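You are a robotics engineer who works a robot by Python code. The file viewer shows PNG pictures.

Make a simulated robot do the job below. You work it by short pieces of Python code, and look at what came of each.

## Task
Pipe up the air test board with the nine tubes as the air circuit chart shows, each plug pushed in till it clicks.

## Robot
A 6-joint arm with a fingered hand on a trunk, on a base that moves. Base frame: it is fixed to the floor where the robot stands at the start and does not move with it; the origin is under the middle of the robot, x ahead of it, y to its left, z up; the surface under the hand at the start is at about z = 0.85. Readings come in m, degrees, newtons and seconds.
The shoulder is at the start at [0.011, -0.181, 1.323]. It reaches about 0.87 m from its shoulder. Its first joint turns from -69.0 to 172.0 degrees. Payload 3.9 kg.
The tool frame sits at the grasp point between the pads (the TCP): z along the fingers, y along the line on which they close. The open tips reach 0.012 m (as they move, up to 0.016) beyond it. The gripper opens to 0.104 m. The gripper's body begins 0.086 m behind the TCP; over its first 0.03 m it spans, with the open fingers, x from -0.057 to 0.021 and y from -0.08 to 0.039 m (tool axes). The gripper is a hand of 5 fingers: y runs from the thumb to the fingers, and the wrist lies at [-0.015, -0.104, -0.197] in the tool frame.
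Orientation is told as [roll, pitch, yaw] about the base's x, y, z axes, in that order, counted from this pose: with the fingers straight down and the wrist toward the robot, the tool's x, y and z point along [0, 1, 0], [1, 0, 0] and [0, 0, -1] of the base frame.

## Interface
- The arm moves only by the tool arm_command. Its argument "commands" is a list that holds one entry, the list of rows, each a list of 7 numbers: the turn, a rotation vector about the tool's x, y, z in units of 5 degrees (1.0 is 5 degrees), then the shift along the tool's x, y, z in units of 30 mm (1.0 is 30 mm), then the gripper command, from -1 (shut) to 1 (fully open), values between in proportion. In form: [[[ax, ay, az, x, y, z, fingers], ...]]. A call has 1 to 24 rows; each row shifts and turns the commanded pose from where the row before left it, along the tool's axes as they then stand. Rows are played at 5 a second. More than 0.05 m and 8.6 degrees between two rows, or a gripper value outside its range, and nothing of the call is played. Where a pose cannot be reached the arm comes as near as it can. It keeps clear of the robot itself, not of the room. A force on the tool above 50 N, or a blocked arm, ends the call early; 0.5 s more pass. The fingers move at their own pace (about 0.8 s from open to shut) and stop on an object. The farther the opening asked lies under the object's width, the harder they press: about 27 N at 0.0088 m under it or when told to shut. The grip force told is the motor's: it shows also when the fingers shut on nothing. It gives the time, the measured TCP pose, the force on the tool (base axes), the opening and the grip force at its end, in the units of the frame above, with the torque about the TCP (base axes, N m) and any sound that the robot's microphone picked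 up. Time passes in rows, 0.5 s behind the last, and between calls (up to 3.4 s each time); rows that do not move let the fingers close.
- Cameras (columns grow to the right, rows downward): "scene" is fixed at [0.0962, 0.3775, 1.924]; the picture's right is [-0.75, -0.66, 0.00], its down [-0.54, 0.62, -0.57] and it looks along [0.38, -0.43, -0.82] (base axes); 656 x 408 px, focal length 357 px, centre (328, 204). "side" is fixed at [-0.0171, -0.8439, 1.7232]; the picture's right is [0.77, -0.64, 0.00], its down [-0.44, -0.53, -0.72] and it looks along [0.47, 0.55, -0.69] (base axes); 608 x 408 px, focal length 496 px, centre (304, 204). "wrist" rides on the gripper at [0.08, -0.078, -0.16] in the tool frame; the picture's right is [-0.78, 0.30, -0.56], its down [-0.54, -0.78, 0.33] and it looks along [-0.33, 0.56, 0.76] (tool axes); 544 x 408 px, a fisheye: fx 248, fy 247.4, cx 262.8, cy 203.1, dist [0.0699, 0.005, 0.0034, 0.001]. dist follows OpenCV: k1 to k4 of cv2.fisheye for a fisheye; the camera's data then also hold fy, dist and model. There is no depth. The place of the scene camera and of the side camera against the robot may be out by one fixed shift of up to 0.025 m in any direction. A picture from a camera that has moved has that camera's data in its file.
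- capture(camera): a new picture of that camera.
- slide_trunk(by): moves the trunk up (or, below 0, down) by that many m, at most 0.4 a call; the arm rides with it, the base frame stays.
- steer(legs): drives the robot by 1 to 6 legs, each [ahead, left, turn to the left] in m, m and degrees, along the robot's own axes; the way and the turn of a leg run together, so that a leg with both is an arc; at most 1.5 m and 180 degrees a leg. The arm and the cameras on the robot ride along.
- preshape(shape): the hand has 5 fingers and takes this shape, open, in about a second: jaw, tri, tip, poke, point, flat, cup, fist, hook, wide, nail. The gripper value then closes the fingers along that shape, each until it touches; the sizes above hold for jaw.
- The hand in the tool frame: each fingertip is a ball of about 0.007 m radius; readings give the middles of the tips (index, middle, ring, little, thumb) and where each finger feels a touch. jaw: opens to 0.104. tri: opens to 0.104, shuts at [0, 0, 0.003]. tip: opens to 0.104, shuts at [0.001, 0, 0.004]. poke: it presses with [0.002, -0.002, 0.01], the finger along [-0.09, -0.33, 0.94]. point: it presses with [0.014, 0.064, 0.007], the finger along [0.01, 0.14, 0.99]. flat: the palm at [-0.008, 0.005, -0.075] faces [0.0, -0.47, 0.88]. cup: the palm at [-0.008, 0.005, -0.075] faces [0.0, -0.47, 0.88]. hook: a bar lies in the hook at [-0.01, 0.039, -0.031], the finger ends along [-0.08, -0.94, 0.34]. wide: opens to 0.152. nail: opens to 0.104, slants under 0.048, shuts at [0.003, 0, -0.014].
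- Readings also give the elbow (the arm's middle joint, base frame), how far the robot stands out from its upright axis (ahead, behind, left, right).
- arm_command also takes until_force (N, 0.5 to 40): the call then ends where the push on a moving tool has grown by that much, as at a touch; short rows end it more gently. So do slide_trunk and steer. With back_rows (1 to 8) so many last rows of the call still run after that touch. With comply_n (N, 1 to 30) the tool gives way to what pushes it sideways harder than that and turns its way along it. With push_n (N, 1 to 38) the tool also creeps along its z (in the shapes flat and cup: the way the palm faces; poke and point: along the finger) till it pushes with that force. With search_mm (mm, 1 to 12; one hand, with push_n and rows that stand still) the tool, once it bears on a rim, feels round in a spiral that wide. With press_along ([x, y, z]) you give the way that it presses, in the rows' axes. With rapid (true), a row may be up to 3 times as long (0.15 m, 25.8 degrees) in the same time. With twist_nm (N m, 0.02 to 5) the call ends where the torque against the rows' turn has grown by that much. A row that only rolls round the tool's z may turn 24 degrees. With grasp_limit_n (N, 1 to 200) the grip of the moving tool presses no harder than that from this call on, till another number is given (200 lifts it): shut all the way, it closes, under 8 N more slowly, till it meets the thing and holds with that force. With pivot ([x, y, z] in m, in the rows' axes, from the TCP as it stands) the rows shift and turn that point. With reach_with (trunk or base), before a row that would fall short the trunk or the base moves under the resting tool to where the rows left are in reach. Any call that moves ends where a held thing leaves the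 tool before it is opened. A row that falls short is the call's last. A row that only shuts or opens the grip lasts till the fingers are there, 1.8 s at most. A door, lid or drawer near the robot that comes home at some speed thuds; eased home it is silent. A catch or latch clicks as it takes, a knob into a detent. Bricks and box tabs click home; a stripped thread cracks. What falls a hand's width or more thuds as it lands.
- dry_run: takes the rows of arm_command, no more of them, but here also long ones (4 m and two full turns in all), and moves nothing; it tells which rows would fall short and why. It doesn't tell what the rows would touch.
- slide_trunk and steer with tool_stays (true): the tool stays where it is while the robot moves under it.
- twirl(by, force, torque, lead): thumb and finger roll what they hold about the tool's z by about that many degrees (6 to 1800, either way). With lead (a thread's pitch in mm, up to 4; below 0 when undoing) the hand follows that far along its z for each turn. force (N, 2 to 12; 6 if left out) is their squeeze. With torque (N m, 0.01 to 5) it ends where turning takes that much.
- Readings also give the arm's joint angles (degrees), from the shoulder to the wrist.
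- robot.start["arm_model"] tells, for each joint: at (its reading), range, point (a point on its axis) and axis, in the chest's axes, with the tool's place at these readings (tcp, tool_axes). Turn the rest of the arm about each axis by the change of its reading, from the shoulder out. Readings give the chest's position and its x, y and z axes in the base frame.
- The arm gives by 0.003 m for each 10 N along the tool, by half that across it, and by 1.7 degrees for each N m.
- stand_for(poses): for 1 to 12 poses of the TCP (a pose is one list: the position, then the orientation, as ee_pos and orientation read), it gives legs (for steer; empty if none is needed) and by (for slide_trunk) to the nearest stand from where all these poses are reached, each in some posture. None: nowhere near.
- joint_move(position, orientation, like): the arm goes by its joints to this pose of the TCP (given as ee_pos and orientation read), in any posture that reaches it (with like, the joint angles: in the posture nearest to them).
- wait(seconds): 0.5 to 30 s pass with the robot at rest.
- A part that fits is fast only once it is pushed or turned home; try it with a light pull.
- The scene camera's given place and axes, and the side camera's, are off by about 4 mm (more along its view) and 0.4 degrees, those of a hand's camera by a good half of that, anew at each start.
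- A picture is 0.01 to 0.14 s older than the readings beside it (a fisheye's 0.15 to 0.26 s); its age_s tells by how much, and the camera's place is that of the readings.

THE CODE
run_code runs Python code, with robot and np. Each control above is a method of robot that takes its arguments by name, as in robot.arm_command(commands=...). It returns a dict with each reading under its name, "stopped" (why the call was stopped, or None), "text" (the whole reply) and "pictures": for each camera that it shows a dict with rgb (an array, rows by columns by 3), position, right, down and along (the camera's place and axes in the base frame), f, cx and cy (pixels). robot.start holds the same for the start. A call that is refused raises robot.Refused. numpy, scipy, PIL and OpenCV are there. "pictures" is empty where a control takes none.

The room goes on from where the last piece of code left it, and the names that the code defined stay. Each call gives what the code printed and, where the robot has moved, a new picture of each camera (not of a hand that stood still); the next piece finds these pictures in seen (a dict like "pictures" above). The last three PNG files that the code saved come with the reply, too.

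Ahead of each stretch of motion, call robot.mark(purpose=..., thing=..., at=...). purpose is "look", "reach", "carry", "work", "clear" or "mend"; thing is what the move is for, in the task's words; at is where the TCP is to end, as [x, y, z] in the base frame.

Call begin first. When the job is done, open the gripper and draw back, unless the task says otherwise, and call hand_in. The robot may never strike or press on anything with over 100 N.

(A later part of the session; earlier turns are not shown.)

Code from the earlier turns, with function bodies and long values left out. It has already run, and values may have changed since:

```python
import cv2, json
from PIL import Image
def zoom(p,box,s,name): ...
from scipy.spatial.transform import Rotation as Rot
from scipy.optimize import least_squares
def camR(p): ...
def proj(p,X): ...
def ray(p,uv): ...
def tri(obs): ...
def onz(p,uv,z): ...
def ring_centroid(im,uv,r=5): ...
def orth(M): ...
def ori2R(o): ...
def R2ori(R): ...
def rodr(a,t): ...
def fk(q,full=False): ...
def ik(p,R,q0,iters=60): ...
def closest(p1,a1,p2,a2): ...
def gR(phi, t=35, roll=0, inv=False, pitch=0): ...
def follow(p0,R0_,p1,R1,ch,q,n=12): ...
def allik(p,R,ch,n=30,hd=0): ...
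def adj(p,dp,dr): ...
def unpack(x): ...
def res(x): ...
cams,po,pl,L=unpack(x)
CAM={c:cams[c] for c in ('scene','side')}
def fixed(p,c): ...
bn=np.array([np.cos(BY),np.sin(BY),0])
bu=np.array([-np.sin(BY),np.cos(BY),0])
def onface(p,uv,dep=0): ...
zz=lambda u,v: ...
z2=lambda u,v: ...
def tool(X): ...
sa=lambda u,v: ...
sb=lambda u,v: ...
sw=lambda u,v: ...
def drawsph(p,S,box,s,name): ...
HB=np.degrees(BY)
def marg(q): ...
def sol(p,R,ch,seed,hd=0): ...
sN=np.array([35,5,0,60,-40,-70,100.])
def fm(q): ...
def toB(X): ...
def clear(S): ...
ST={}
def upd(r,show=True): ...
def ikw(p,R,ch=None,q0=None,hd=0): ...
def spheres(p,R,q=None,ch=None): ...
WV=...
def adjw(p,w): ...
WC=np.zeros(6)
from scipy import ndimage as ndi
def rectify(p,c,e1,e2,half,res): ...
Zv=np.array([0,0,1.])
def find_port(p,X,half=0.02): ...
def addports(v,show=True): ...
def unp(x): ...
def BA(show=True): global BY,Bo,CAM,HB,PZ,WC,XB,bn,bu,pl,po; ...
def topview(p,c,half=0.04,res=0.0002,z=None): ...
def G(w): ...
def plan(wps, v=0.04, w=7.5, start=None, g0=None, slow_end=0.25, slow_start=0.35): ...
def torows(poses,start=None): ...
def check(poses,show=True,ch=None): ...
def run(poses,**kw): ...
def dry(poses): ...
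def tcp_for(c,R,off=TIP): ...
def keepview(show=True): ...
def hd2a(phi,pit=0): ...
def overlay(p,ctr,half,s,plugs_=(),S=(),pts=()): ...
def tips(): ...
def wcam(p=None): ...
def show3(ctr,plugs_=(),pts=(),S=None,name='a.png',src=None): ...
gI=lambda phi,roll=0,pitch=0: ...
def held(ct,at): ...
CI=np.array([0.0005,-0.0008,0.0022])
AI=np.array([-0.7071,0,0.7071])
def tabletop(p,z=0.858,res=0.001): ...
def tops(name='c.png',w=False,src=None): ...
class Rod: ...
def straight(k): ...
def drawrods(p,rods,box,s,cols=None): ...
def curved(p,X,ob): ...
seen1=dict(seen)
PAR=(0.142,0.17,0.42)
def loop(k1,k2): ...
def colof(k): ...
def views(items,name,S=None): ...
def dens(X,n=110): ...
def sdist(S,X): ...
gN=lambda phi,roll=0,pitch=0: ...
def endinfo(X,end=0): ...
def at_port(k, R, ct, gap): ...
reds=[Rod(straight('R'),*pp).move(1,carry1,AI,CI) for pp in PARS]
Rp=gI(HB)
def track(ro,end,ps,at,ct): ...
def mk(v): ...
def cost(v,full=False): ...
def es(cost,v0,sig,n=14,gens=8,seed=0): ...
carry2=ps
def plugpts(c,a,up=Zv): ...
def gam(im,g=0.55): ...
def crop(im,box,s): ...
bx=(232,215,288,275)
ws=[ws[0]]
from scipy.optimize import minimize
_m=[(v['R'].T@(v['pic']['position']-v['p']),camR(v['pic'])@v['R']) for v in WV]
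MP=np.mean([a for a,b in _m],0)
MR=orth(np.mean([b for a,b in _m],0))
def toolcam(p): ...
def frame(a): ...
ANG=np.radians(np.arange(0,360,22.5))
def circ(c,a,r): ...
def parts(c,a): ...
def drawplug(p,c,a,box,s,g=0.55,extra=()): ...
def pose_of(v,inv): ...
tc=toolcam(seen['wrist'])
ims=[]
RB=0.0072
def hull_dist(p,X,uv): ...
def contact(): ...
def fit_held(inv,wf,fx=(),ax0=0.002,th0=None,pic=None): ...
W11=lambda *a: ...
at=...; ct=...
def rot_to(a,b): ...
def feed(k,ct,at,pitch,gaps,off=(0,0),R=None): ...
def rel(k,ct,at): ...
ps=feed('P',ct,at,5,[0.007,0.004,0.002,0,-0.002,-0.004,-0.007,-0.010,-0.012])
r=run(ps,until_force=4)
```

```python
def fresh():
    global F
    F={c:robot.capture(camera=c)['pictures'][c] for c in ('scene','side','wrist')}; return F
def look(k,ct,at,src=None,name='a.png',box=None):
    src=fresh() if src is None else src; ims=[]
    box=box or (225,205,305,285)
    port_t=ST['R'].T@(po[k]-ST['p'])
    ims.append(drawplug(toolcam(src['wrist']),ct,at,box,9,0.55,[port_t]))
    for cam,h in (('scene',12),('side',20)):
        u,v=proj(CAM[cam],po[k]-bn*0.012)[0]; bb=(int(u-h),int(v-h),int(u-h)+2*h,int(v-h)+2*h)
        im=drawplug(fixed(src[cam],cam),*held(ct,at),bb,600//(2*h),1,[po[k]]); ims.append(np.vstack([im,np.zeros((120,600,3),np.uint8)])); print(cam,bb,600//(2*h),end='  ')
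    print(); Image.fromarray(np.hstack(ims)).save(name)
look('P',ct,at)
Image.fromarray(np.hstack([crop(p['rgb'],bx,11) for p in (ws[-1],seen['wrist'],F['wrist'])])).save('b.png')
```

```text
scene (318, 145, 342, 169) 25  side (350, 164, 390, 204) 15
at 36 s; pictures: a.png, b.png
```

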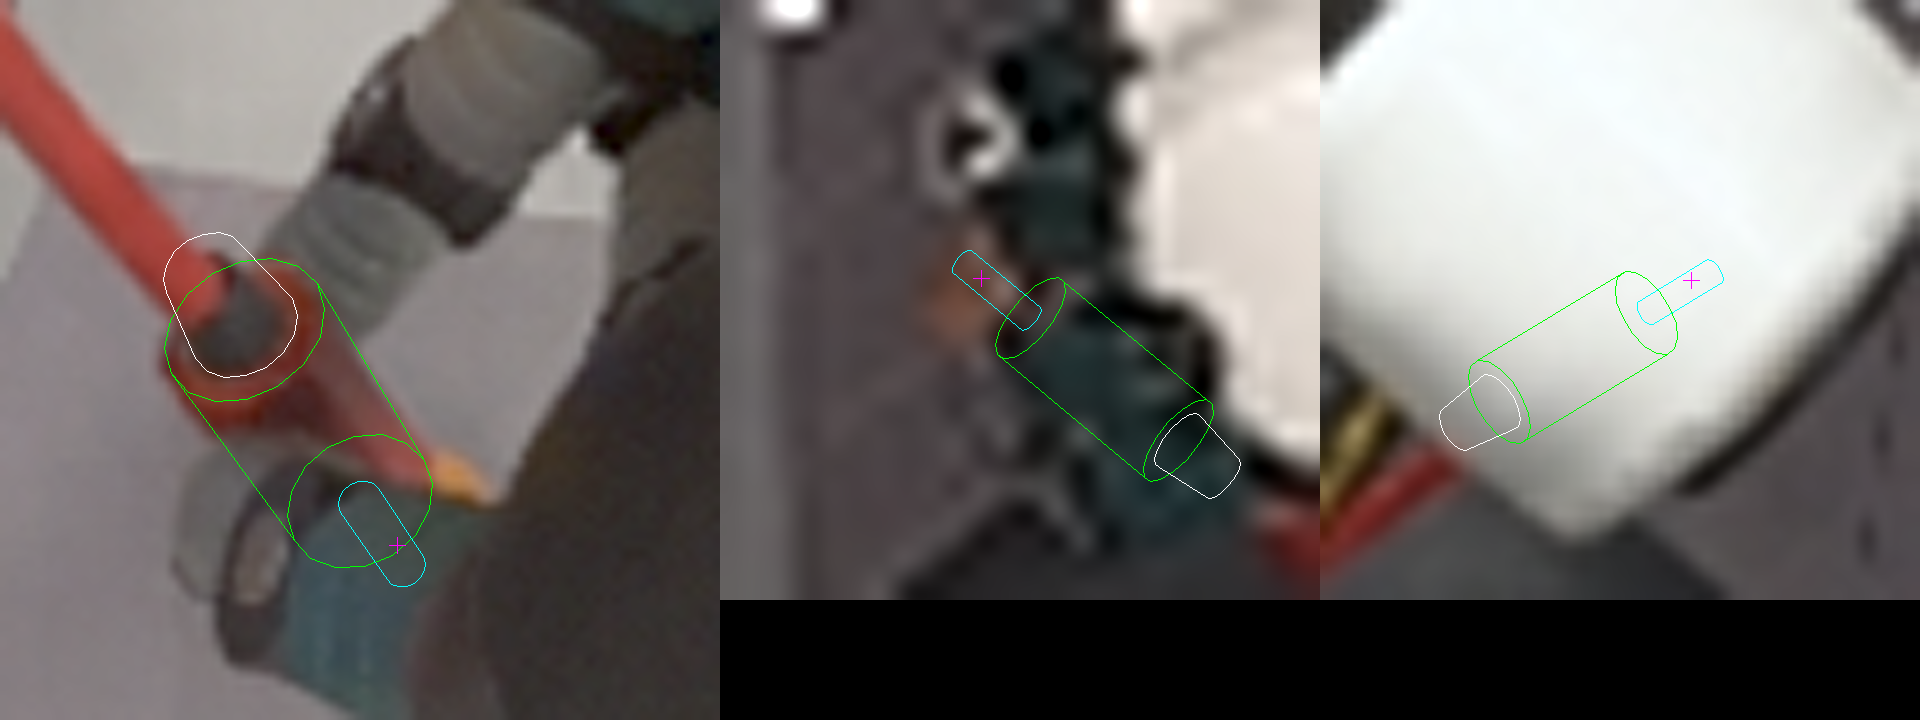

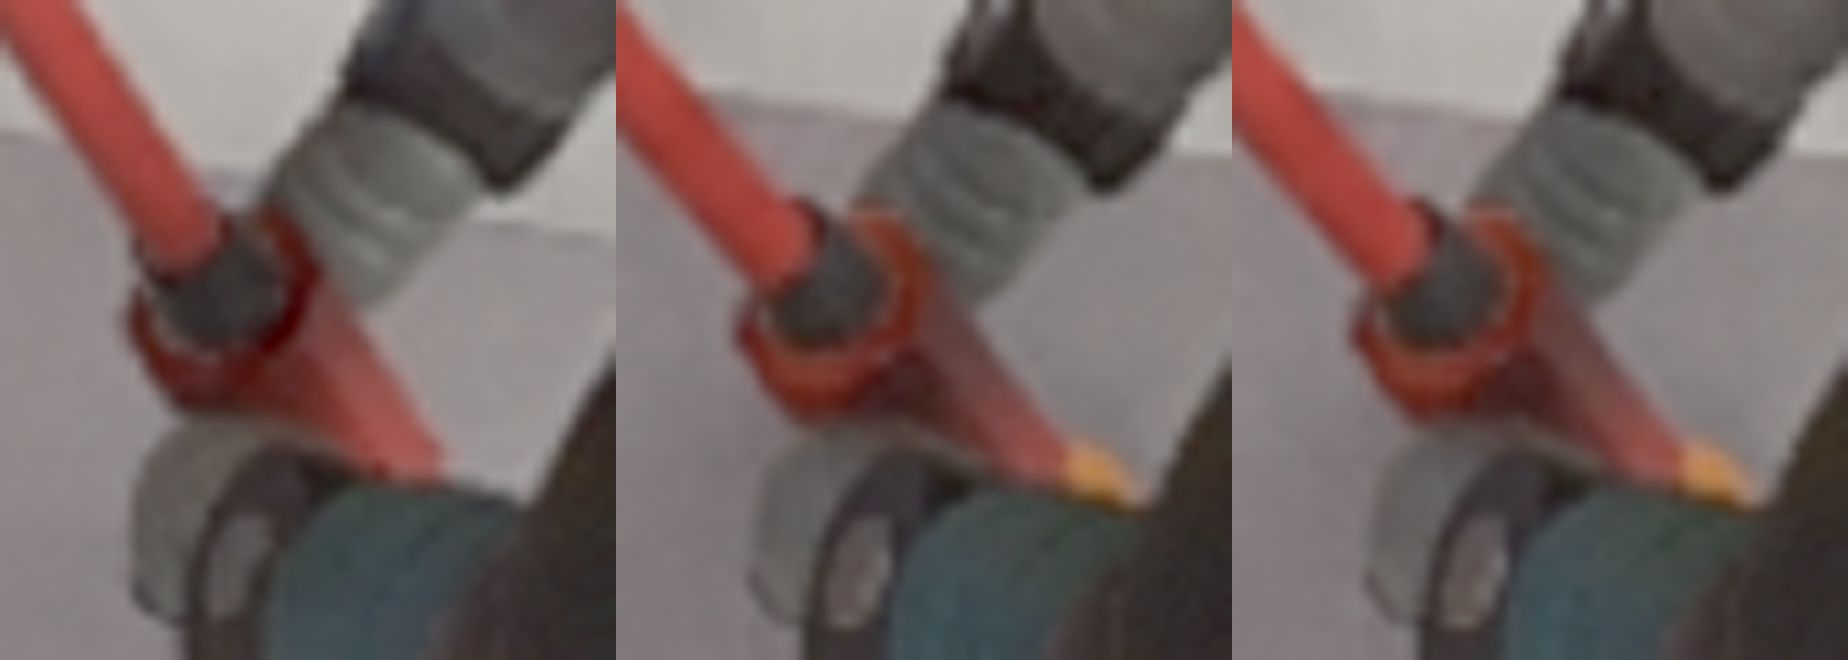

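```python
p0=ST['p'].copy(); R_=ST['R'].copy()
ps=[(p0+bn*d+(-bu*0.0008+Zv*0.0025)*min(1,d/0.005),R_,-1) for d in (0.002,0.004,0.006,0.008,0.010,0.012,0.014,0.016)]
r=run(ps,until_force=14); print(rel('P',ct,at),r['moment']); print(r['text'])
```

```text
t 37.9 p [0.6637, -0.2889, 0.9561] o [-38.0, 0.0, 88.4] F [-4.3, -0.2, 2.9] w 0.0114 26.7 q [45, 15, 80, 51, -86, -95] | touch: [[0.0005, 0.0078, 0.0032], -, -, -, [0.0012, -0.0071, 0.0023]] / joints allow a turn about the tool's z of: [250.0, -80.0] / stopped in row 8: the force on the tool changed by as much as was asked; the commanded pose now lies on the row's line, as far along as the tool got
   off goal mm [-8.2  2.2 -0.4] deg [0.2 0.6 0.4]
[11.9  0.7  1.6] [-0.01, 0.04, -0.01]
clock: 37.9
ee_pos: [0.6637, -0.2889, 0.9561]
orientation: [-38.0, 0.0, 88.4]
wrist_force: [-4.3, -0.2, 2.9]
moment: [-0.01, 0.04, -0.01]
grip_width: 0.0114
finger_force: 26.7
shape: tip
fingertips: [[0.0005, 0.0111, 0.0031], [-0.0081, -0.0025, -0.0586], [-0.0256, -0.0041, -0.0663], [-0.0369, -0.0048, -0.0711], [0.0013, -0.0114, 0.0025]]
touch: [[0.0005, 0.0078, 0.0032], -, -, -, [0.0012, -0.0071, 0.0023]]
joint angles: [44.8, 14.7, 0.0, 79.5, 50.6, -86.2, -94.6]
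elbow: [0.258, -0.3155, 1.0177]
joints allow a turn about the tool's z of: [250.0, -80.0]
trunk travel left (down, up): [-0.337, 0.12]
robot x, y, heading: [0.0014, -0.0473, 0.2]
stands out: [0.681, 0.284, 0.284, 0.389]
chest position: [-0.019, -0.054, 1.2333]
chest axes: [[0.9992, 0.0002, -0.0401], [-0.0001, 1.0, 0.0025], [0.0401, -0.0025, 0.9992]]
stopped in row 8: the force on the tool changed by as much as was asked; the commanded pose now lies on the row's line, as far along as the tool got
at 38 s; pictures: scene, wrist, side
```

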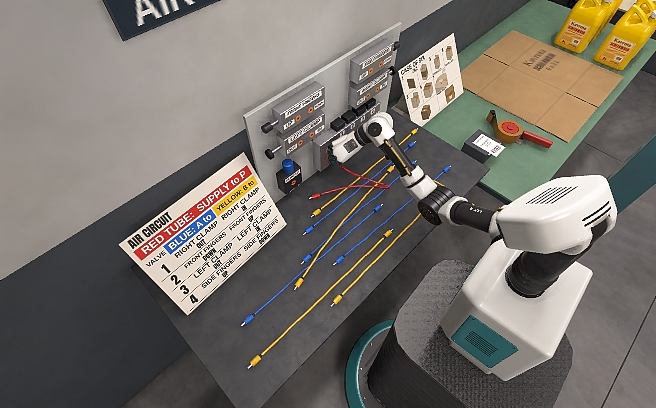

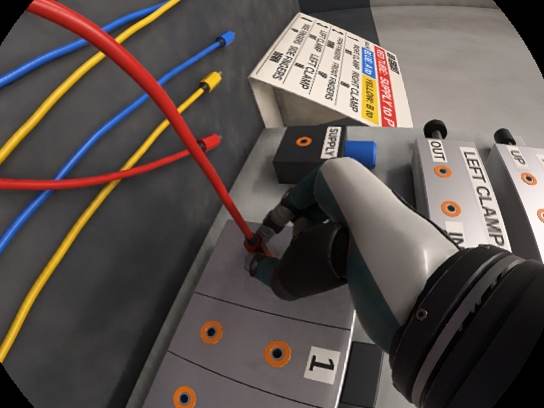

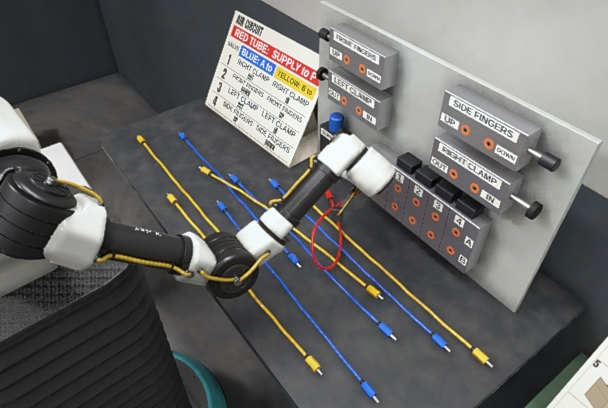

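```python
look('P',ct,at)
```

```text
scene (318, 145, 342, 169) 25  side (350, 164, 390, 204) 15
at 38 s; pictures: a.png
```

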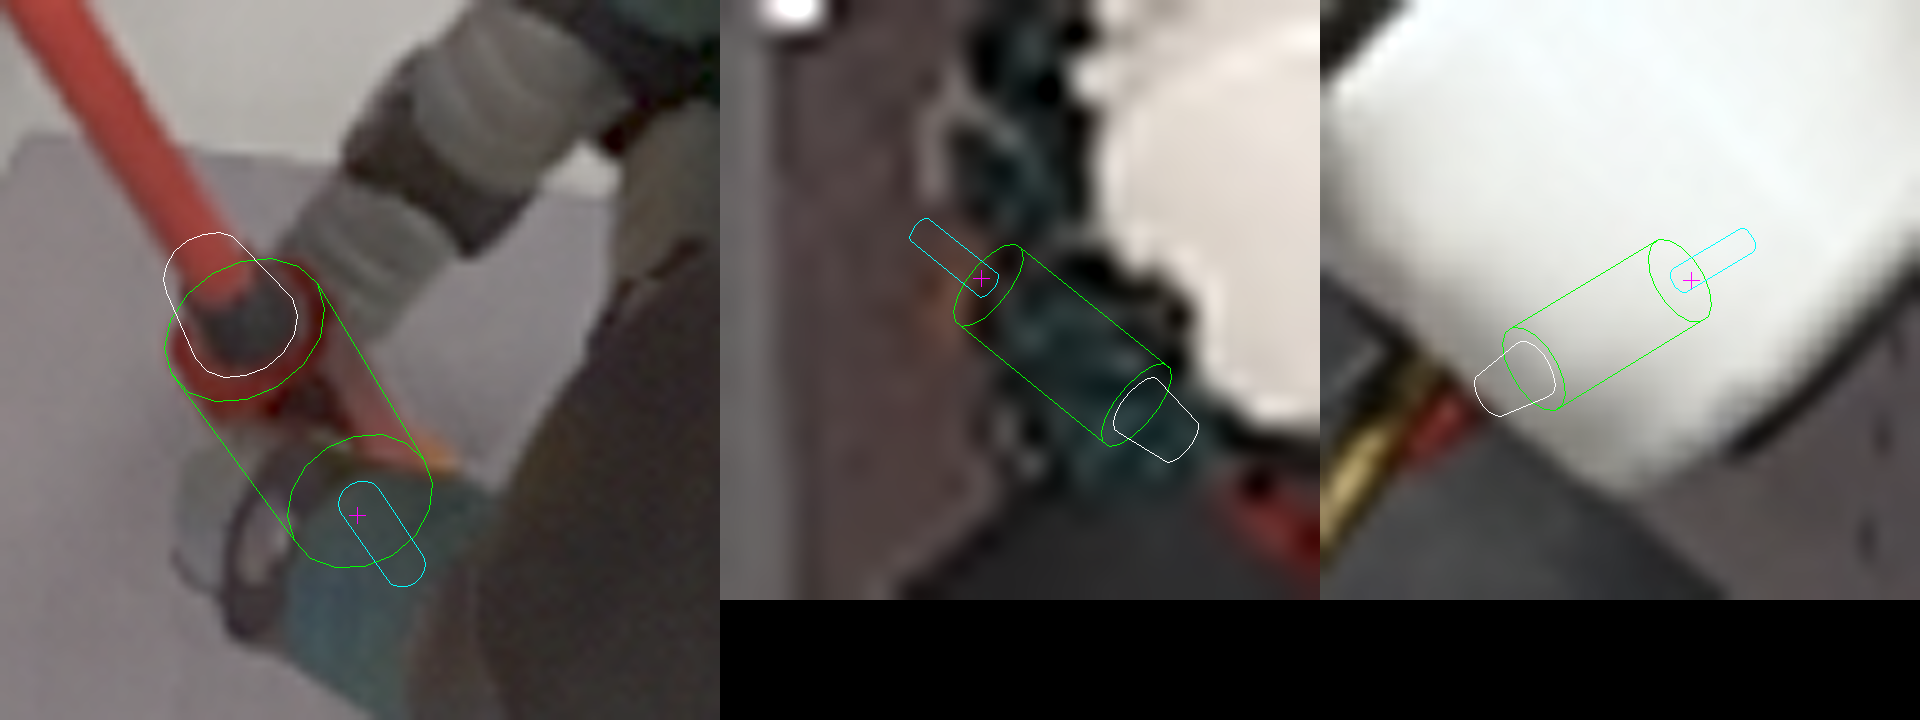

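```python
p0=ST['p'].copy(); R_=ST['R'].copy()
ps=[(p0+bn*d+Zv*0.0008*min(1,d/0.005),R_,-1) for d in (0.002,0.004,0.0055,0.007,0.0085,0.010,0.0115)]
r=run(ps,until_force=22); print(rel('P',ct,at),r['moment'],r['fingertips'][0],r['fingertips'][4])
```

```text
t 39.5 p [0.6671, -0.2896, 0.9562] o [-38.2, -0.1, 88.2] F [-17.0, 2.9, 2.3] w 0.0114 26.7 q [46, 14, 77, 50, -86, -96] | touch: [[0.0019, 0.0069, 0.0032], -, -, -, [0.0007, -0.0071, 0.0014]] / joints allow a turn about the tool's z of: [250.0, -80.0] / heard: snap
   off goal mm [-8.1  0.  -0.7] deg [ 0.1 -0.2 -0.2]
[15.4  0.1  1.8] [-0.01, 0.1, 0.05] [0.0005, 0.0111, 0.0031] [0.0013, -0.0114, 0.0025]
at 40 s; pictures: scene, wrist, side
```

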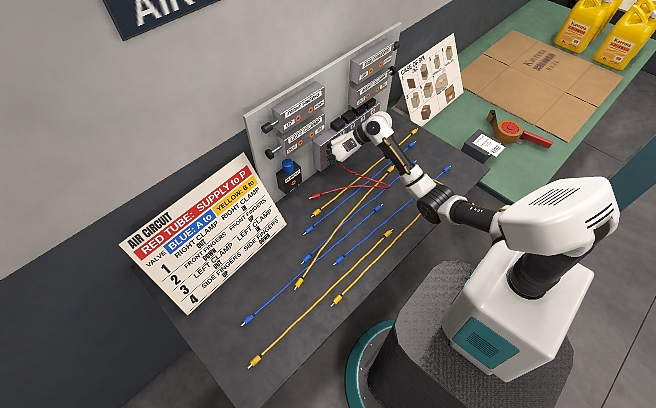

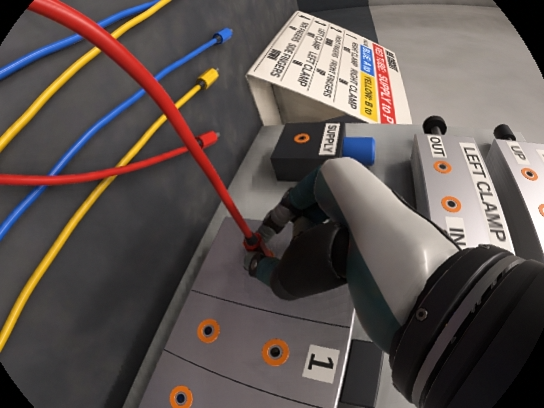

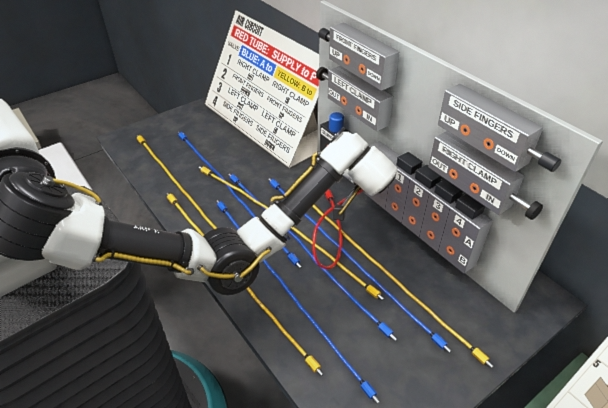

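```python
robot.mark(purpose='work',thing='light pull on the plug in P',at=ST['p'].tolist())
p0=ST['p'].copy(); R_=ST['R'].copy()
r=run([(p0-bn*0.002,R_,-1),(p0-bn*0.004,R_,-1)]); print(rel('P',ct,at))
if r['wrist_force'][0]<-3:
    d=0.00045*(-r['wrist_force'][0]+6); p0=ST['p'].copy()
    r=run([(p0-bn*d*0.5,R_,-1),(p0-bn*d,R_,-1)]); print(rel('P',ct,at))
```

```text
t 40.4 p [0.6666, -0.2896, 0.9563] o [-38.3, -0.2, 88.2] F [-10.9, 3.4, 2.8] w 0.0114 27.1 q [46, 14, 78, 51, -86, -95] | touch: [[0.0014, 0.0077, 0.0031], -, -, -, [0.001, -0.0072, 0.0025]] / joints allow a turn about the tool's z of: [250.0, -80.0]
   off goal mm [ 3.5 -0.2  0.1] deg [ 0.1 -0.1 -0. ]
[14.9  0.   2. ]
t 41.1 p [0.6653, -0.2902, 0.9554] o [-38.4, -0.1, 88.2] F [-0.6, 1.7, 2.0] w 0.0113 26.7 q [45, 15, 79, 51, -86, -95] | touch: [[0.0011, 0.008, 0.0023], -, -, -, [-0.0005, -0.0074, 0.002]] / joints allow a turn about the tool's z of: [250.0, -80.0]
   off goal mm [ 6.3 -1.1 -0.9] deg [-0.  -0.2 -0. ]
[13.6 -0.6  1.1]
at 41 s; pictures: scene, wrist, side
```

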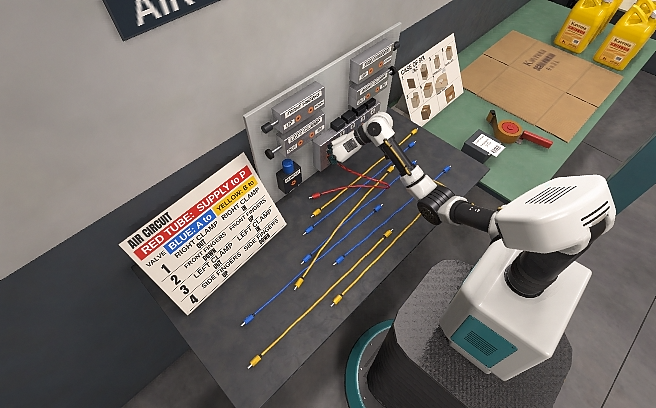

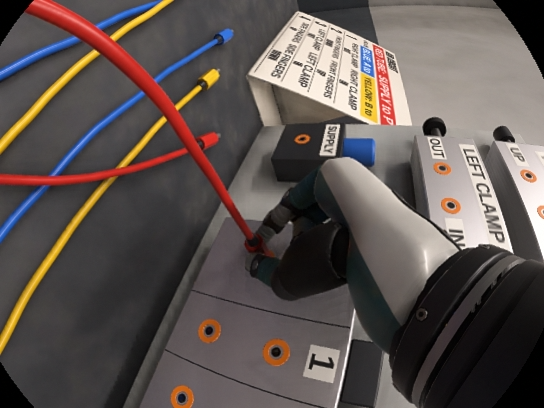

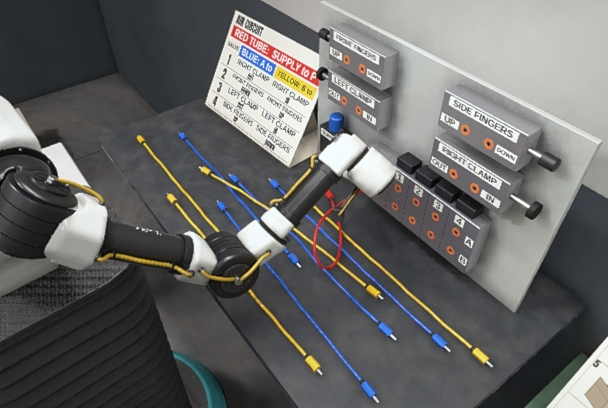

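```python
p0=ST['p'].copy(); R_=ST['R'].copy()
r=run([(p0-bn*0.002,R_,-1),(p0-bn*0.004,R_,-1)]); print(rel('P',ct,at))
PZ0=0.8588
def chroma(im,col):
    f=im.astype(float); s=f.sum(2)+40
    if col=='r': return (f[...,0]-np.maximum(f[...,1],f[...,2]))/s
    if col=='y': return (np.minimum(f[...,0],f[...,1]*1.2)-f[...,2])/s
    return (f[...,2]-f[...,0])/s
def softpoly(uv,box,ss=6):
    x0,y0,x1,y1=box; m=np.zeros(((y1-y0)*ss,(x1-x0)*ss),np.uint8)
    cv2.fillConvexPoly(m,cv2.convexHull(np.round(((uv-[x0,y0])*ss-0.5)*16).astype(np.int32)),255,cv2.LINE_AA,4)
    return cv2.resize(m,(x1-x0,y1-y0),interpolation=cv2.INTER_AREA)/255.
def fit_table(views_,col,c0,phi0,free_z=False,name='a.png'):
    c0=np.array([c0[0],c0[1],PZ0]); V=[]
    for p in views_:
        uv=proj(p,c0)[0]; h=int(p['f']*0.04/np.linalg.norm(c0-p['position'])*1.15)+2; H,W_=p['rgb'].shape[:2]
        box=(max(0,int(uv[0])-h),max(0,int(uv[1])-h),min(W_,int(uv[0])+h),min(H,int(uv[1])+h))
        im=p['rgb'][box[1]:box[3],box[0]:box[2]].astype(float)
        m={'r':im[...,0]-im[...,1],'y':(im[...,0]+im[...,1])/2-im[...,2],'b':im[...,2]-im[...,0]}[col]
        lo=np.median(m); hi=np.percentile(m,97); m=np.clip((m-lo)/(hi-lo)*1.35,0,1); V.append((p,box,m))
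    def pose(v): return c0+np.array([v[0],v[1],v[3] if free_z else 0])*0.001,hd2a(phi0+v[2],v[4] if free_z else 0)
    def cost(v):
        c,a=pose(v); pr=parts(c,a); e=0
        tube=np.r_[circ(c-a*0.024,a,0.003),circ(c-a*0.05,a,0.003)]
        for p,box,m in V:
            body=softpoly(proj(p,pr['body']),box)
            if (p['position']-c)@a<0: body=body*(1-0.6*softpoly(proj(p,pr['back']),box))*(1-softpoly(proj(p,pr['boot']),box))
            else: body=body*(1-0.3*softpoly(proj(p,pr['front']),box))*(1-softpoly(proj(p,pr['stem']),box))
            rd=ndi.gaussian_filter(np.maximum(body,0.8*softpoly(proj(p,tube),box)),0.7)
            e+=((rd-m)**2).sum()
        return e+(0.02*(v[3]**2+0.2*v[4]**2) if free_z else 0)
    n=5 if free_z else 3; v=np.zeros(n)
    for st in (4,1.5):
        s=minimize(cost,v,method='Nelder-Mead',options=dict(initial_simplex=np.r_[[v],v+np.diag([st,st,2*st,st,2*st][:n])],xatol=0.05,fatol=0.02)); v=s.x
    c,a=pose(v); ims=[]
    for p,box,m in V:
        im=drawplug(p,c,a,box,max(1,600//max(box[2]-box[0],box[3]-box[1])),0.8); o=np.zeros((600,600,3),np.uint8); o[:im.shape[0],:im.shape[1]]=im[:600,:600]; ims.append(o)
    Image.fromarray(np.hstack(ims)).save(name); print('plug',c,'heading %.1f'%(phi0+v[2]),v.round(1))
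    return c,phi0+v[2]
fresh()
cR,phR=fit_table([wcam(F['wrist']),fixed(F['scene'],'scene')],'r',[0.645,-0.177],65)
```

```text
t 41.9 p [0.6617, -0.292, 0.9548] o [-38.8, 0.1, 88.0] F [8.6, 0.2, -1.0] w 0.0111 27.3 q [44, 15, 81, 51, -86, -94] | touch: [[0.001, 0.0071, 0.0029], -, -, -, [-0.0017, -0.0069, 0.0018]] / joints allow a turn about the tool's z of: [250.0, -80.0]
   off goal mm [ 0.4 -2.  -0.6] deg [-0.2 -0.4 -0.2]
[10.1 -2.8  0.8]
plug [ 0.6477 -0.1791  0.8588] heading 62.4 [ 2.7 -2.1 -2.6]
at 42 s; pictures: scene, wrist, side, a.png
```

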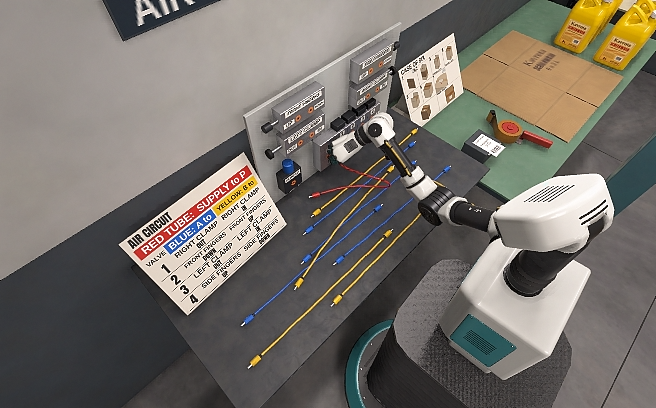

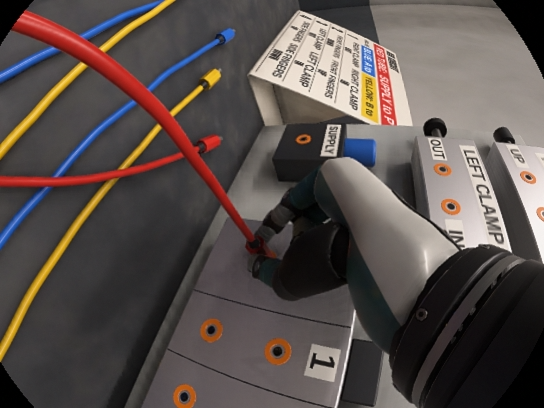

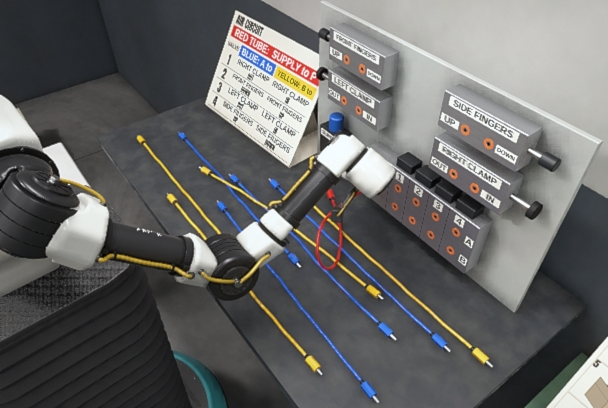

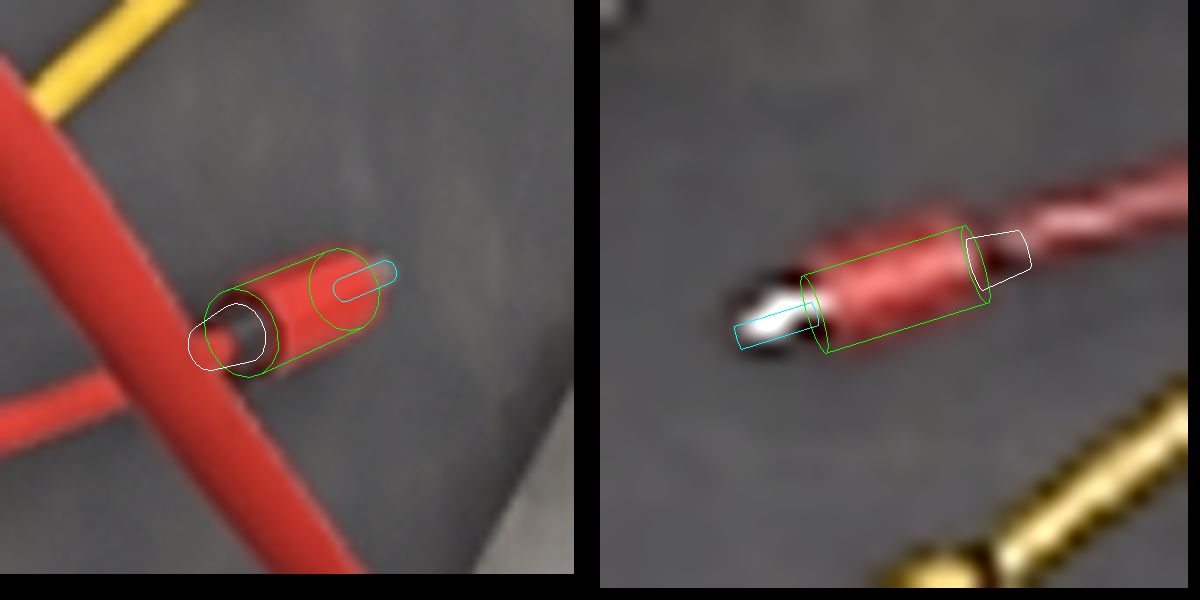

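```python
TUBES={}
ro=track(reds[0],1,carry2+[(at_port('P',Rp,CI,-0.014),Rp,-1)],AI,CI)[0]; ro.hold(1,po['P']-bn*0.015,bn); TUBES['R']=ro
for k in ('Y1','B1','Y2','B2','B3','B4','Y3','Y4'): TUBES[k]=Rod(straight(k),*PAR)
def tubecheck(poses,keys=None):
    q=ST['q'].copy(); out={}
    for i,(p,R,g) in enumerate(poses):
        q,e=ikw(p,R,None,q); S=spheres(p,R,q)
        for k,ro in TUBES.items():
            if keys is None or k in keys: out.setdefault(k,[]).append(sdist(S,ro.X))
    print('tubes:',{k:(int(min(v)*1000),int(np.argmin(v))) for k,v in out.items() if min(v)<0.02}); return out
for rl in (20,30,40,50):
    R=gR(HB,30,rl); p=po['S']-bn*0.018; q=sol(p,R,None,sN); p2=p-bn*0.05; print(rl,fm(q),fm(sol(p2,R,None,sN)),np.round(clear(spheres(p,R,q)),3))
cR=np.array([0.648,-0.1775,PZ0]); phR=64
Rg=gR(phR,38); pg=tcp_for(cR,Rg)
p0=ST['p']; R_=ST['R']
pre=[(p0,R_,G(0.03)),(p0,R_,G(0.03))]
ps=pre+plan([(p0-bn*0.02+Zv*0.05,R_,G(0.034)),(np.array([0.60,-0.25,1.04]),Rot.from_rotvec(0.35*Rot.from_matrix(Rg@R_.T).as_rotvec()).as_matrix()@R_,G(0.034)),(pg+[-0.01,0,0.12],Rg,G(0.034)),(pg+[0,0,0.02],Rg,G(0.034))],g0=G(0.03),w=8.3)
check(ps); o=tubecheck(ps); print(np.round(o['R'],3)); dry(ps)
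```

```text
20 -- -- [0.006 0.095]
30 [51, -22, 61, -31, -90, 119] -- [0.006 0.091]
40 [49, -19, 67, -20, -91, 119] [41, -23, 81, -25, -97, 115] [0.006 0.087]
50 [48, -15, 71, -8, -92, 121] [40, -19, 86, -12, -99, 119] [0.006 0.083]
rows 21 ikerr 0.0000 limit margin 17 maxdq 11 board 0.008 table 0.028 min j4 81 min|j6| 63 end [29, -6, 86, 6, -63, 39]
tubes: {'R': (8, 18)}
[0.01  0.01  0.025 0.052 0.059 0.063 0.065 0.068 0.069 0.071 0.073 0.075 0.078 0.071 0.062 0.053 0.041 0.025 0.008 0.013 0.019]
every row is in reach
fingertips at the last pose, as now bent (base frame): [[0.654, -0.182, 0.88], [0.623, -0.216, 0.924], [0.613, -0.232, 0.919], [0.607, -0.242, 0.916], [0.632, -0.174, 0.879]]
at 43 s; pictures: scene, wrist, side
```

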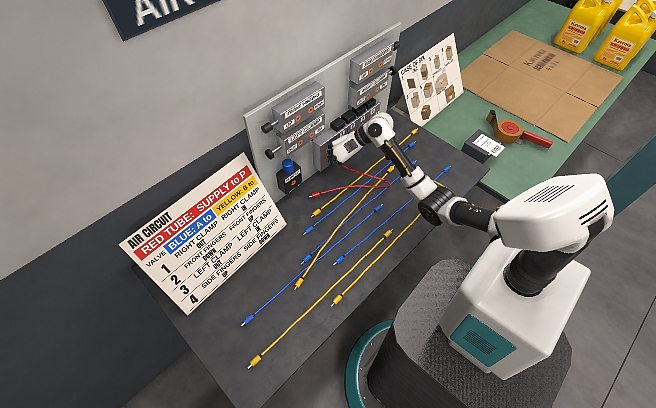

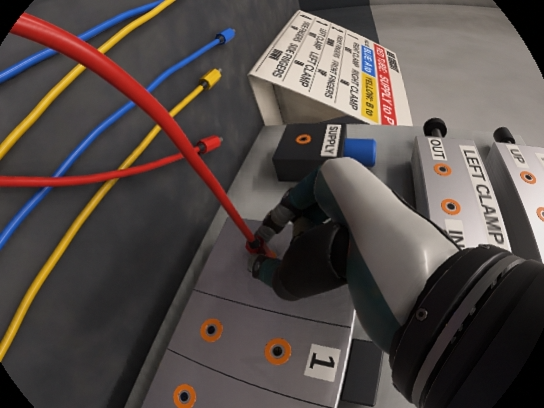

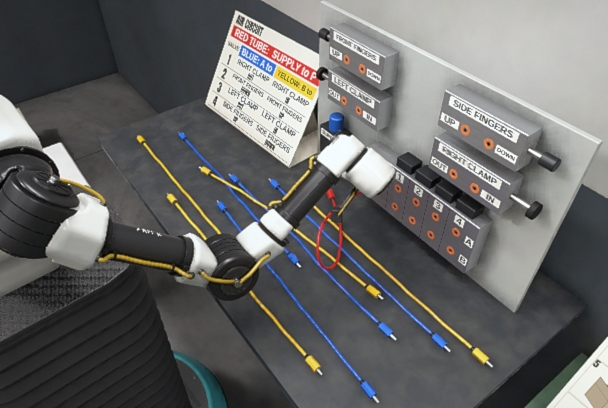

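```python
def run(poses,off=None,**kw):
    st=None if off is None else (ST['p']+off,ST['R'])
    rows=torows(poses,st)
    n=int(np.ceil(len(rows)/24)); sz=int(np.ceil(len(rows)/n))
    for i in range(0,len(rows),sz):
        r=upd(robot.arm_command(commands=[rows[i:i+sz]],**kw))
        if r['stopped']: break
    ST['g']=poses[-1][2]; ST['goal']=poses[-1]
    print('   off goal mm',((ST['p']-poses[-1][0])*1000).round(1),'deg',np.degrees(Rot.from_matrix(ST['R']@poses[-1][1].T).as_rotvec()).round(1))
    return r
robot.mark(purpose='reach',thing='red tube, other plug',at=pg.tolist())
r=run(ps,off=-bn*0.003)
```

```text
t 47.4 p [0.6473, -0.1817, 0.883] o [37.7, 0.2, -25.7] F [1.1, -0.3, 0.5] w 0.0326 0.0 q [30, -6, 86, 5, -63, 39] | joints allow a turn about the tool's z of: [110.0, -100.0]
   off goal mm [ 0.4 -1.9  1.7] deg [-0.2  0.3  0.3]
at 47 s; pictures: scene, wrist, side
```

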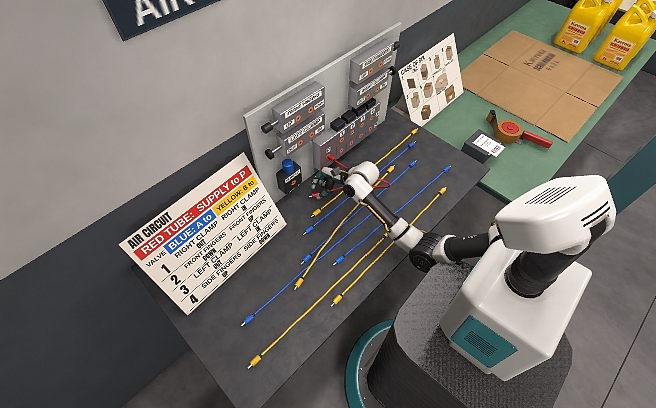

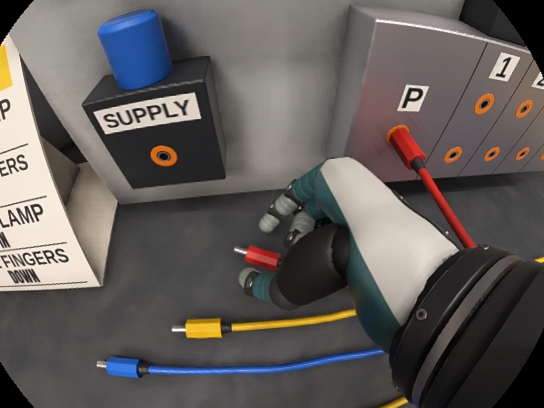

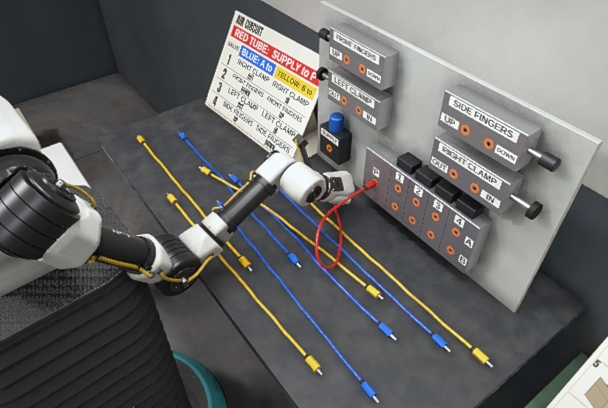

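```python
fresh(); seen_=F
v=dict(pic=F['wrist'],p=ST['p'],R=ST['R']); addports(v); WV.append(v)
cR,phR=fit_table([wcam(F['wrist'])],'r',cR,phR)
print('from picture: tcp',F['wrist']['position']-ST['R']@MP,ST['p'])
zoom(F['scene'],(290,140,400,220),10,'b.png')
```

```text
S [4.6 3. ] 0.0105 1.12; A1 [-0.7  3.7] 0.0104 1.17; A2 [-0.9  3.2] 0.0108 1.3; B1 [-0.4  2.5] 0.0107 1.26; 
plug [ 0.6498 -0.1828  0.8588] heading 63.1 [ 1.8 -5.3 -0.9]
from picture: tcp [ 0.647  -0.1803  0.8829] [ 0.6473 -0.1817  0.883 ]
at 47 s; pictures: a.png, b.png
```

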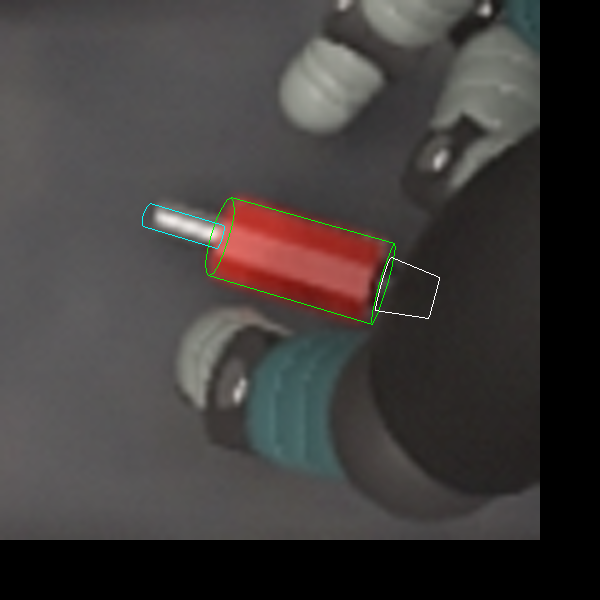

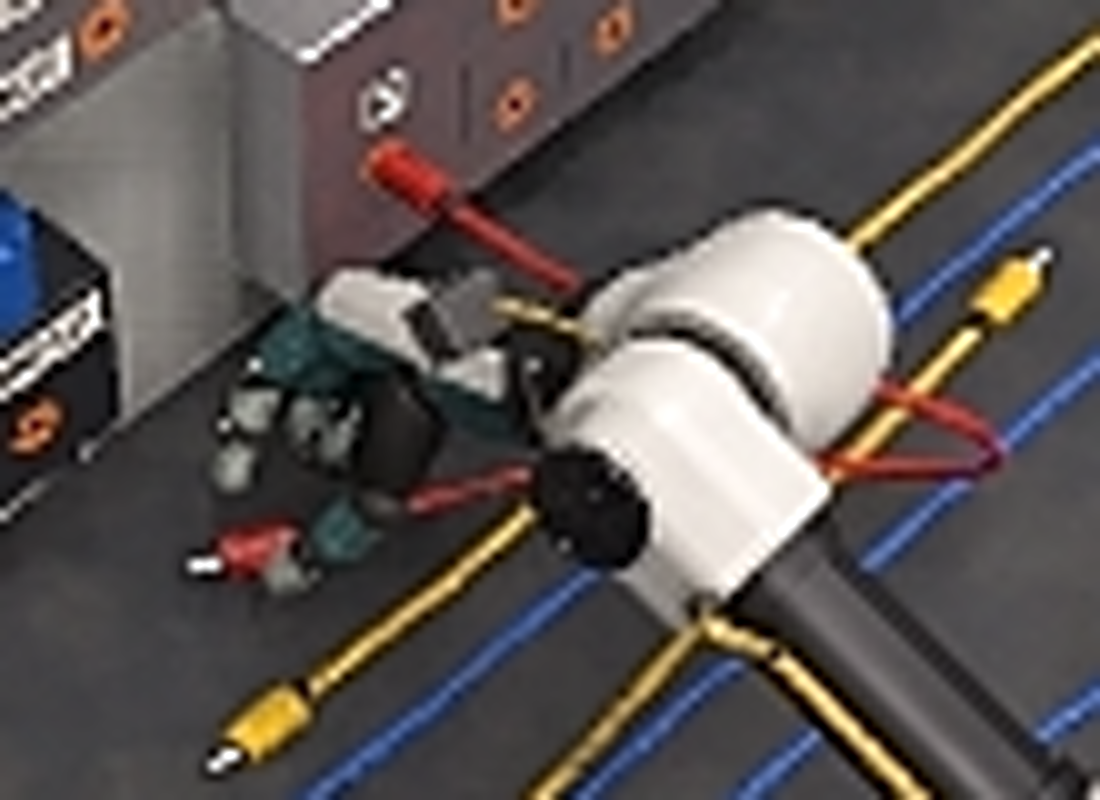

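```python
BA()
for v in WV:
    pa=adjw(v['pic'],WC); print({k:(uv-proj(pa,po[k])[0]).round(1).tolist() for k,uv in list(v['obs'].items())[:5]})
def parts(c,a):
    h=0.0143
    return dict(body=np.r_[circ(c-a*h,a,RB),circ(c+a*h,a,RB)],back=circ(c-a*h,a,RB),front=circ(c+a*h,a,RB),boot=np.r_[circ(c-a*h,a,0.0048),circ(c-a*0.023,a,0.0036)],stem=np.r_[circ(c+a*h,a,0.0021),circ(c+a*0.0285,a,0.0021)])
cR,phR=fit_table([wcam(F['wrist'])],'r',cR,phR)
cR2,phR2=fit_table([fixed(F['scene'],'scene')],'r',cR,phR,name='b.png')
```

```text
cost 40.14324429486499 WC [-0.0028 -0.0013  0.0012  0.0019  0.0019  0.0005] [0.0007 0.0006 0.0007 0.0016 0.0013 0.0013] 
board [ 0.6809 -0.3598  0.9298] -3.6343126514407538 [0.0006 0.0005 0.0007 0.0018] PZ 0.8586263685947209 0.000874592555509527
[[ 0.1185  0.1581 -0.0837  0.3332 -0.7031 -0.178 ]
 [ 0.1916  0.3002  0.198   1.5469 -0.788  -1.2202]
 [-0.5443 -0.2835  0.9607 -0.4113  1.8906 -0.8668]
 [-0.1712 -0.2212 -0.6278 -0.4354  0.2406  1.1991]
 [ 0.5781  0.6067  0.3382  0.8555 -0.4688  0.0662]
 [ 0.2019 -0.5663 -0.4927 -0.9891 -0.739   2.7719]
 [-0.311   0.0869  1.0647  0.1186  2.5599 -0.368 ]
 [-0.1768 -0.1279 -1.4071 -0.3991 -0.0213 -0.0275]]
{'FU': [-0.2, -0.2], 'FD': [-0.3, -0.3], 'LO': [-0.2, -0.2], 'LI': [-0.2, -0.2], 'S': [-0.3, -0.2]}
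{'FU': [-0.5, -0.6], 'FD': [-0.5, -0.7], 'LO': [-0.4, -0.5], 'LI': [-0.5, -0.6], 'SU': [-0.2, -0.9]}
{'SU': [1.5, -0.3], 'SD': [1.4, -0.3], 'RO': [1.3, -0.3], 'RI': [1.1, -0.2], 'A3': [0.6, -0.2]}
{'RI': [-0.1, 1.0], 'A4': [0.4, 1.2], 'B4': [0.8, 0.9]}
{'A4': [-0.7, -2.0], 'B4': [-1.2, -1.7]}
{'FD': [0.0, 1.5], 'LI': [0.1, 1.4], 'P': [0.1, 1.0], 'A1': [-0.4, 0.9], 'A2': [-0.4, 0.7]}
{'FU': [1.8, -0.3], 'LO': [1.6, -0.2], 'A1': [1.1, 0.7], 'B1': [0.7, 0.5], 'B2': [0.7, 0.7]}
{'S': [1.2, 0.7], 'A1': [-1.3, 0.9], 'A2': [-1.2, 0.7], 'B1': [-1.0, 0.5]}
plug [ 0.6507 -0.1808  0.8588] heading 62.8 [ 0.8  2.  -0.3]
plug [ 0.6521 -0.1795  0.8588] heading 71.7 [1.5 1.3 8.9]
at 47 s; pictures: a.png, b.png
```

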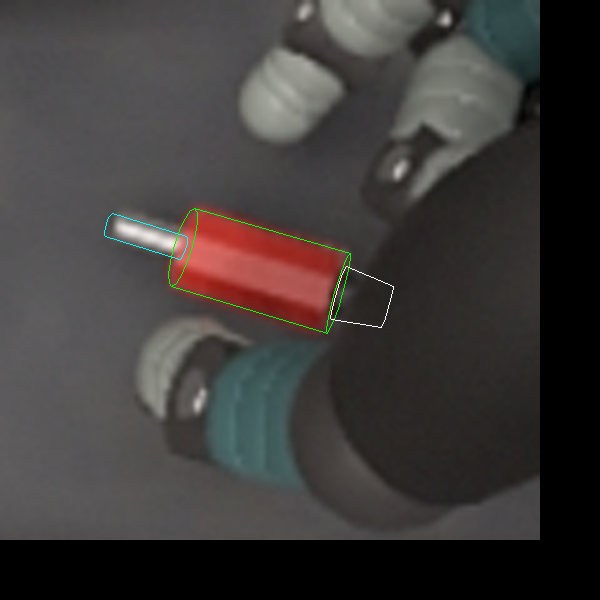

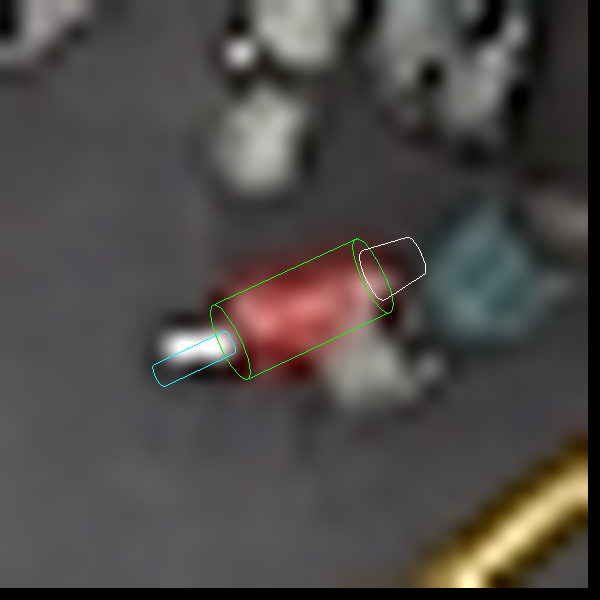

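```python
def relock(pic):
    R=camR(pic).T@MR; ST['R']=R; ST['p']=np.array(pic['position'])-R@MP
def grasp(c,phi,t,inv,thing,back=0.0015,w=0.034,z=0.8598,roll=0):
    R=gR(phi,t,roll,inv); p=tcp_for(np.r_[(np.array(c)-hd2a(phi)*back)[:2],z],R); d=p-ST['p']
    ps=[(ST['p']+d*[0.8,0.8,0.35],R,G(w)),(ST['p']+d*[1,1,0.75],R,G(w)),(p,R,G(w)),(p,R,G(0.024)),(p,R,-1)]
    robot.mark(purpose='reach',thing=thing,at=p.tolist())
    r=run(ps); return r
relock(F['wrist'])
r=grasp(cR,phR,38,False,'red tube, other plug')
Image.fromarray(drawplug(toolcam(seen['wrist']),*pose_of([1.5,0,4.2,38,0],False),(215,195,295,275),10)).save('a.png')
```

```text
t 49.4 p [0.6495, -0.1835, 0.8637] o [38.1, 0.3, -27.2] F [-0.6, 0.6, 1.9] w 0.0162 26.8 q [29, -6, 83, 5, -59, 40] | mean force: [0.03, 0.39, 1.32] / touch: [[-0.0005, 0.0071, 0.0024], -, -, -, [-0.0001, -0.0058, 0.0014]] / joints allow a turn about the tool's z of: [100.0, -100.0]
   off goal mm [0.7 0.9 1.4] deg [ 0.2  0.2 -0. ]
at 49 s; pictures: scene, wrist, side, a.png
```

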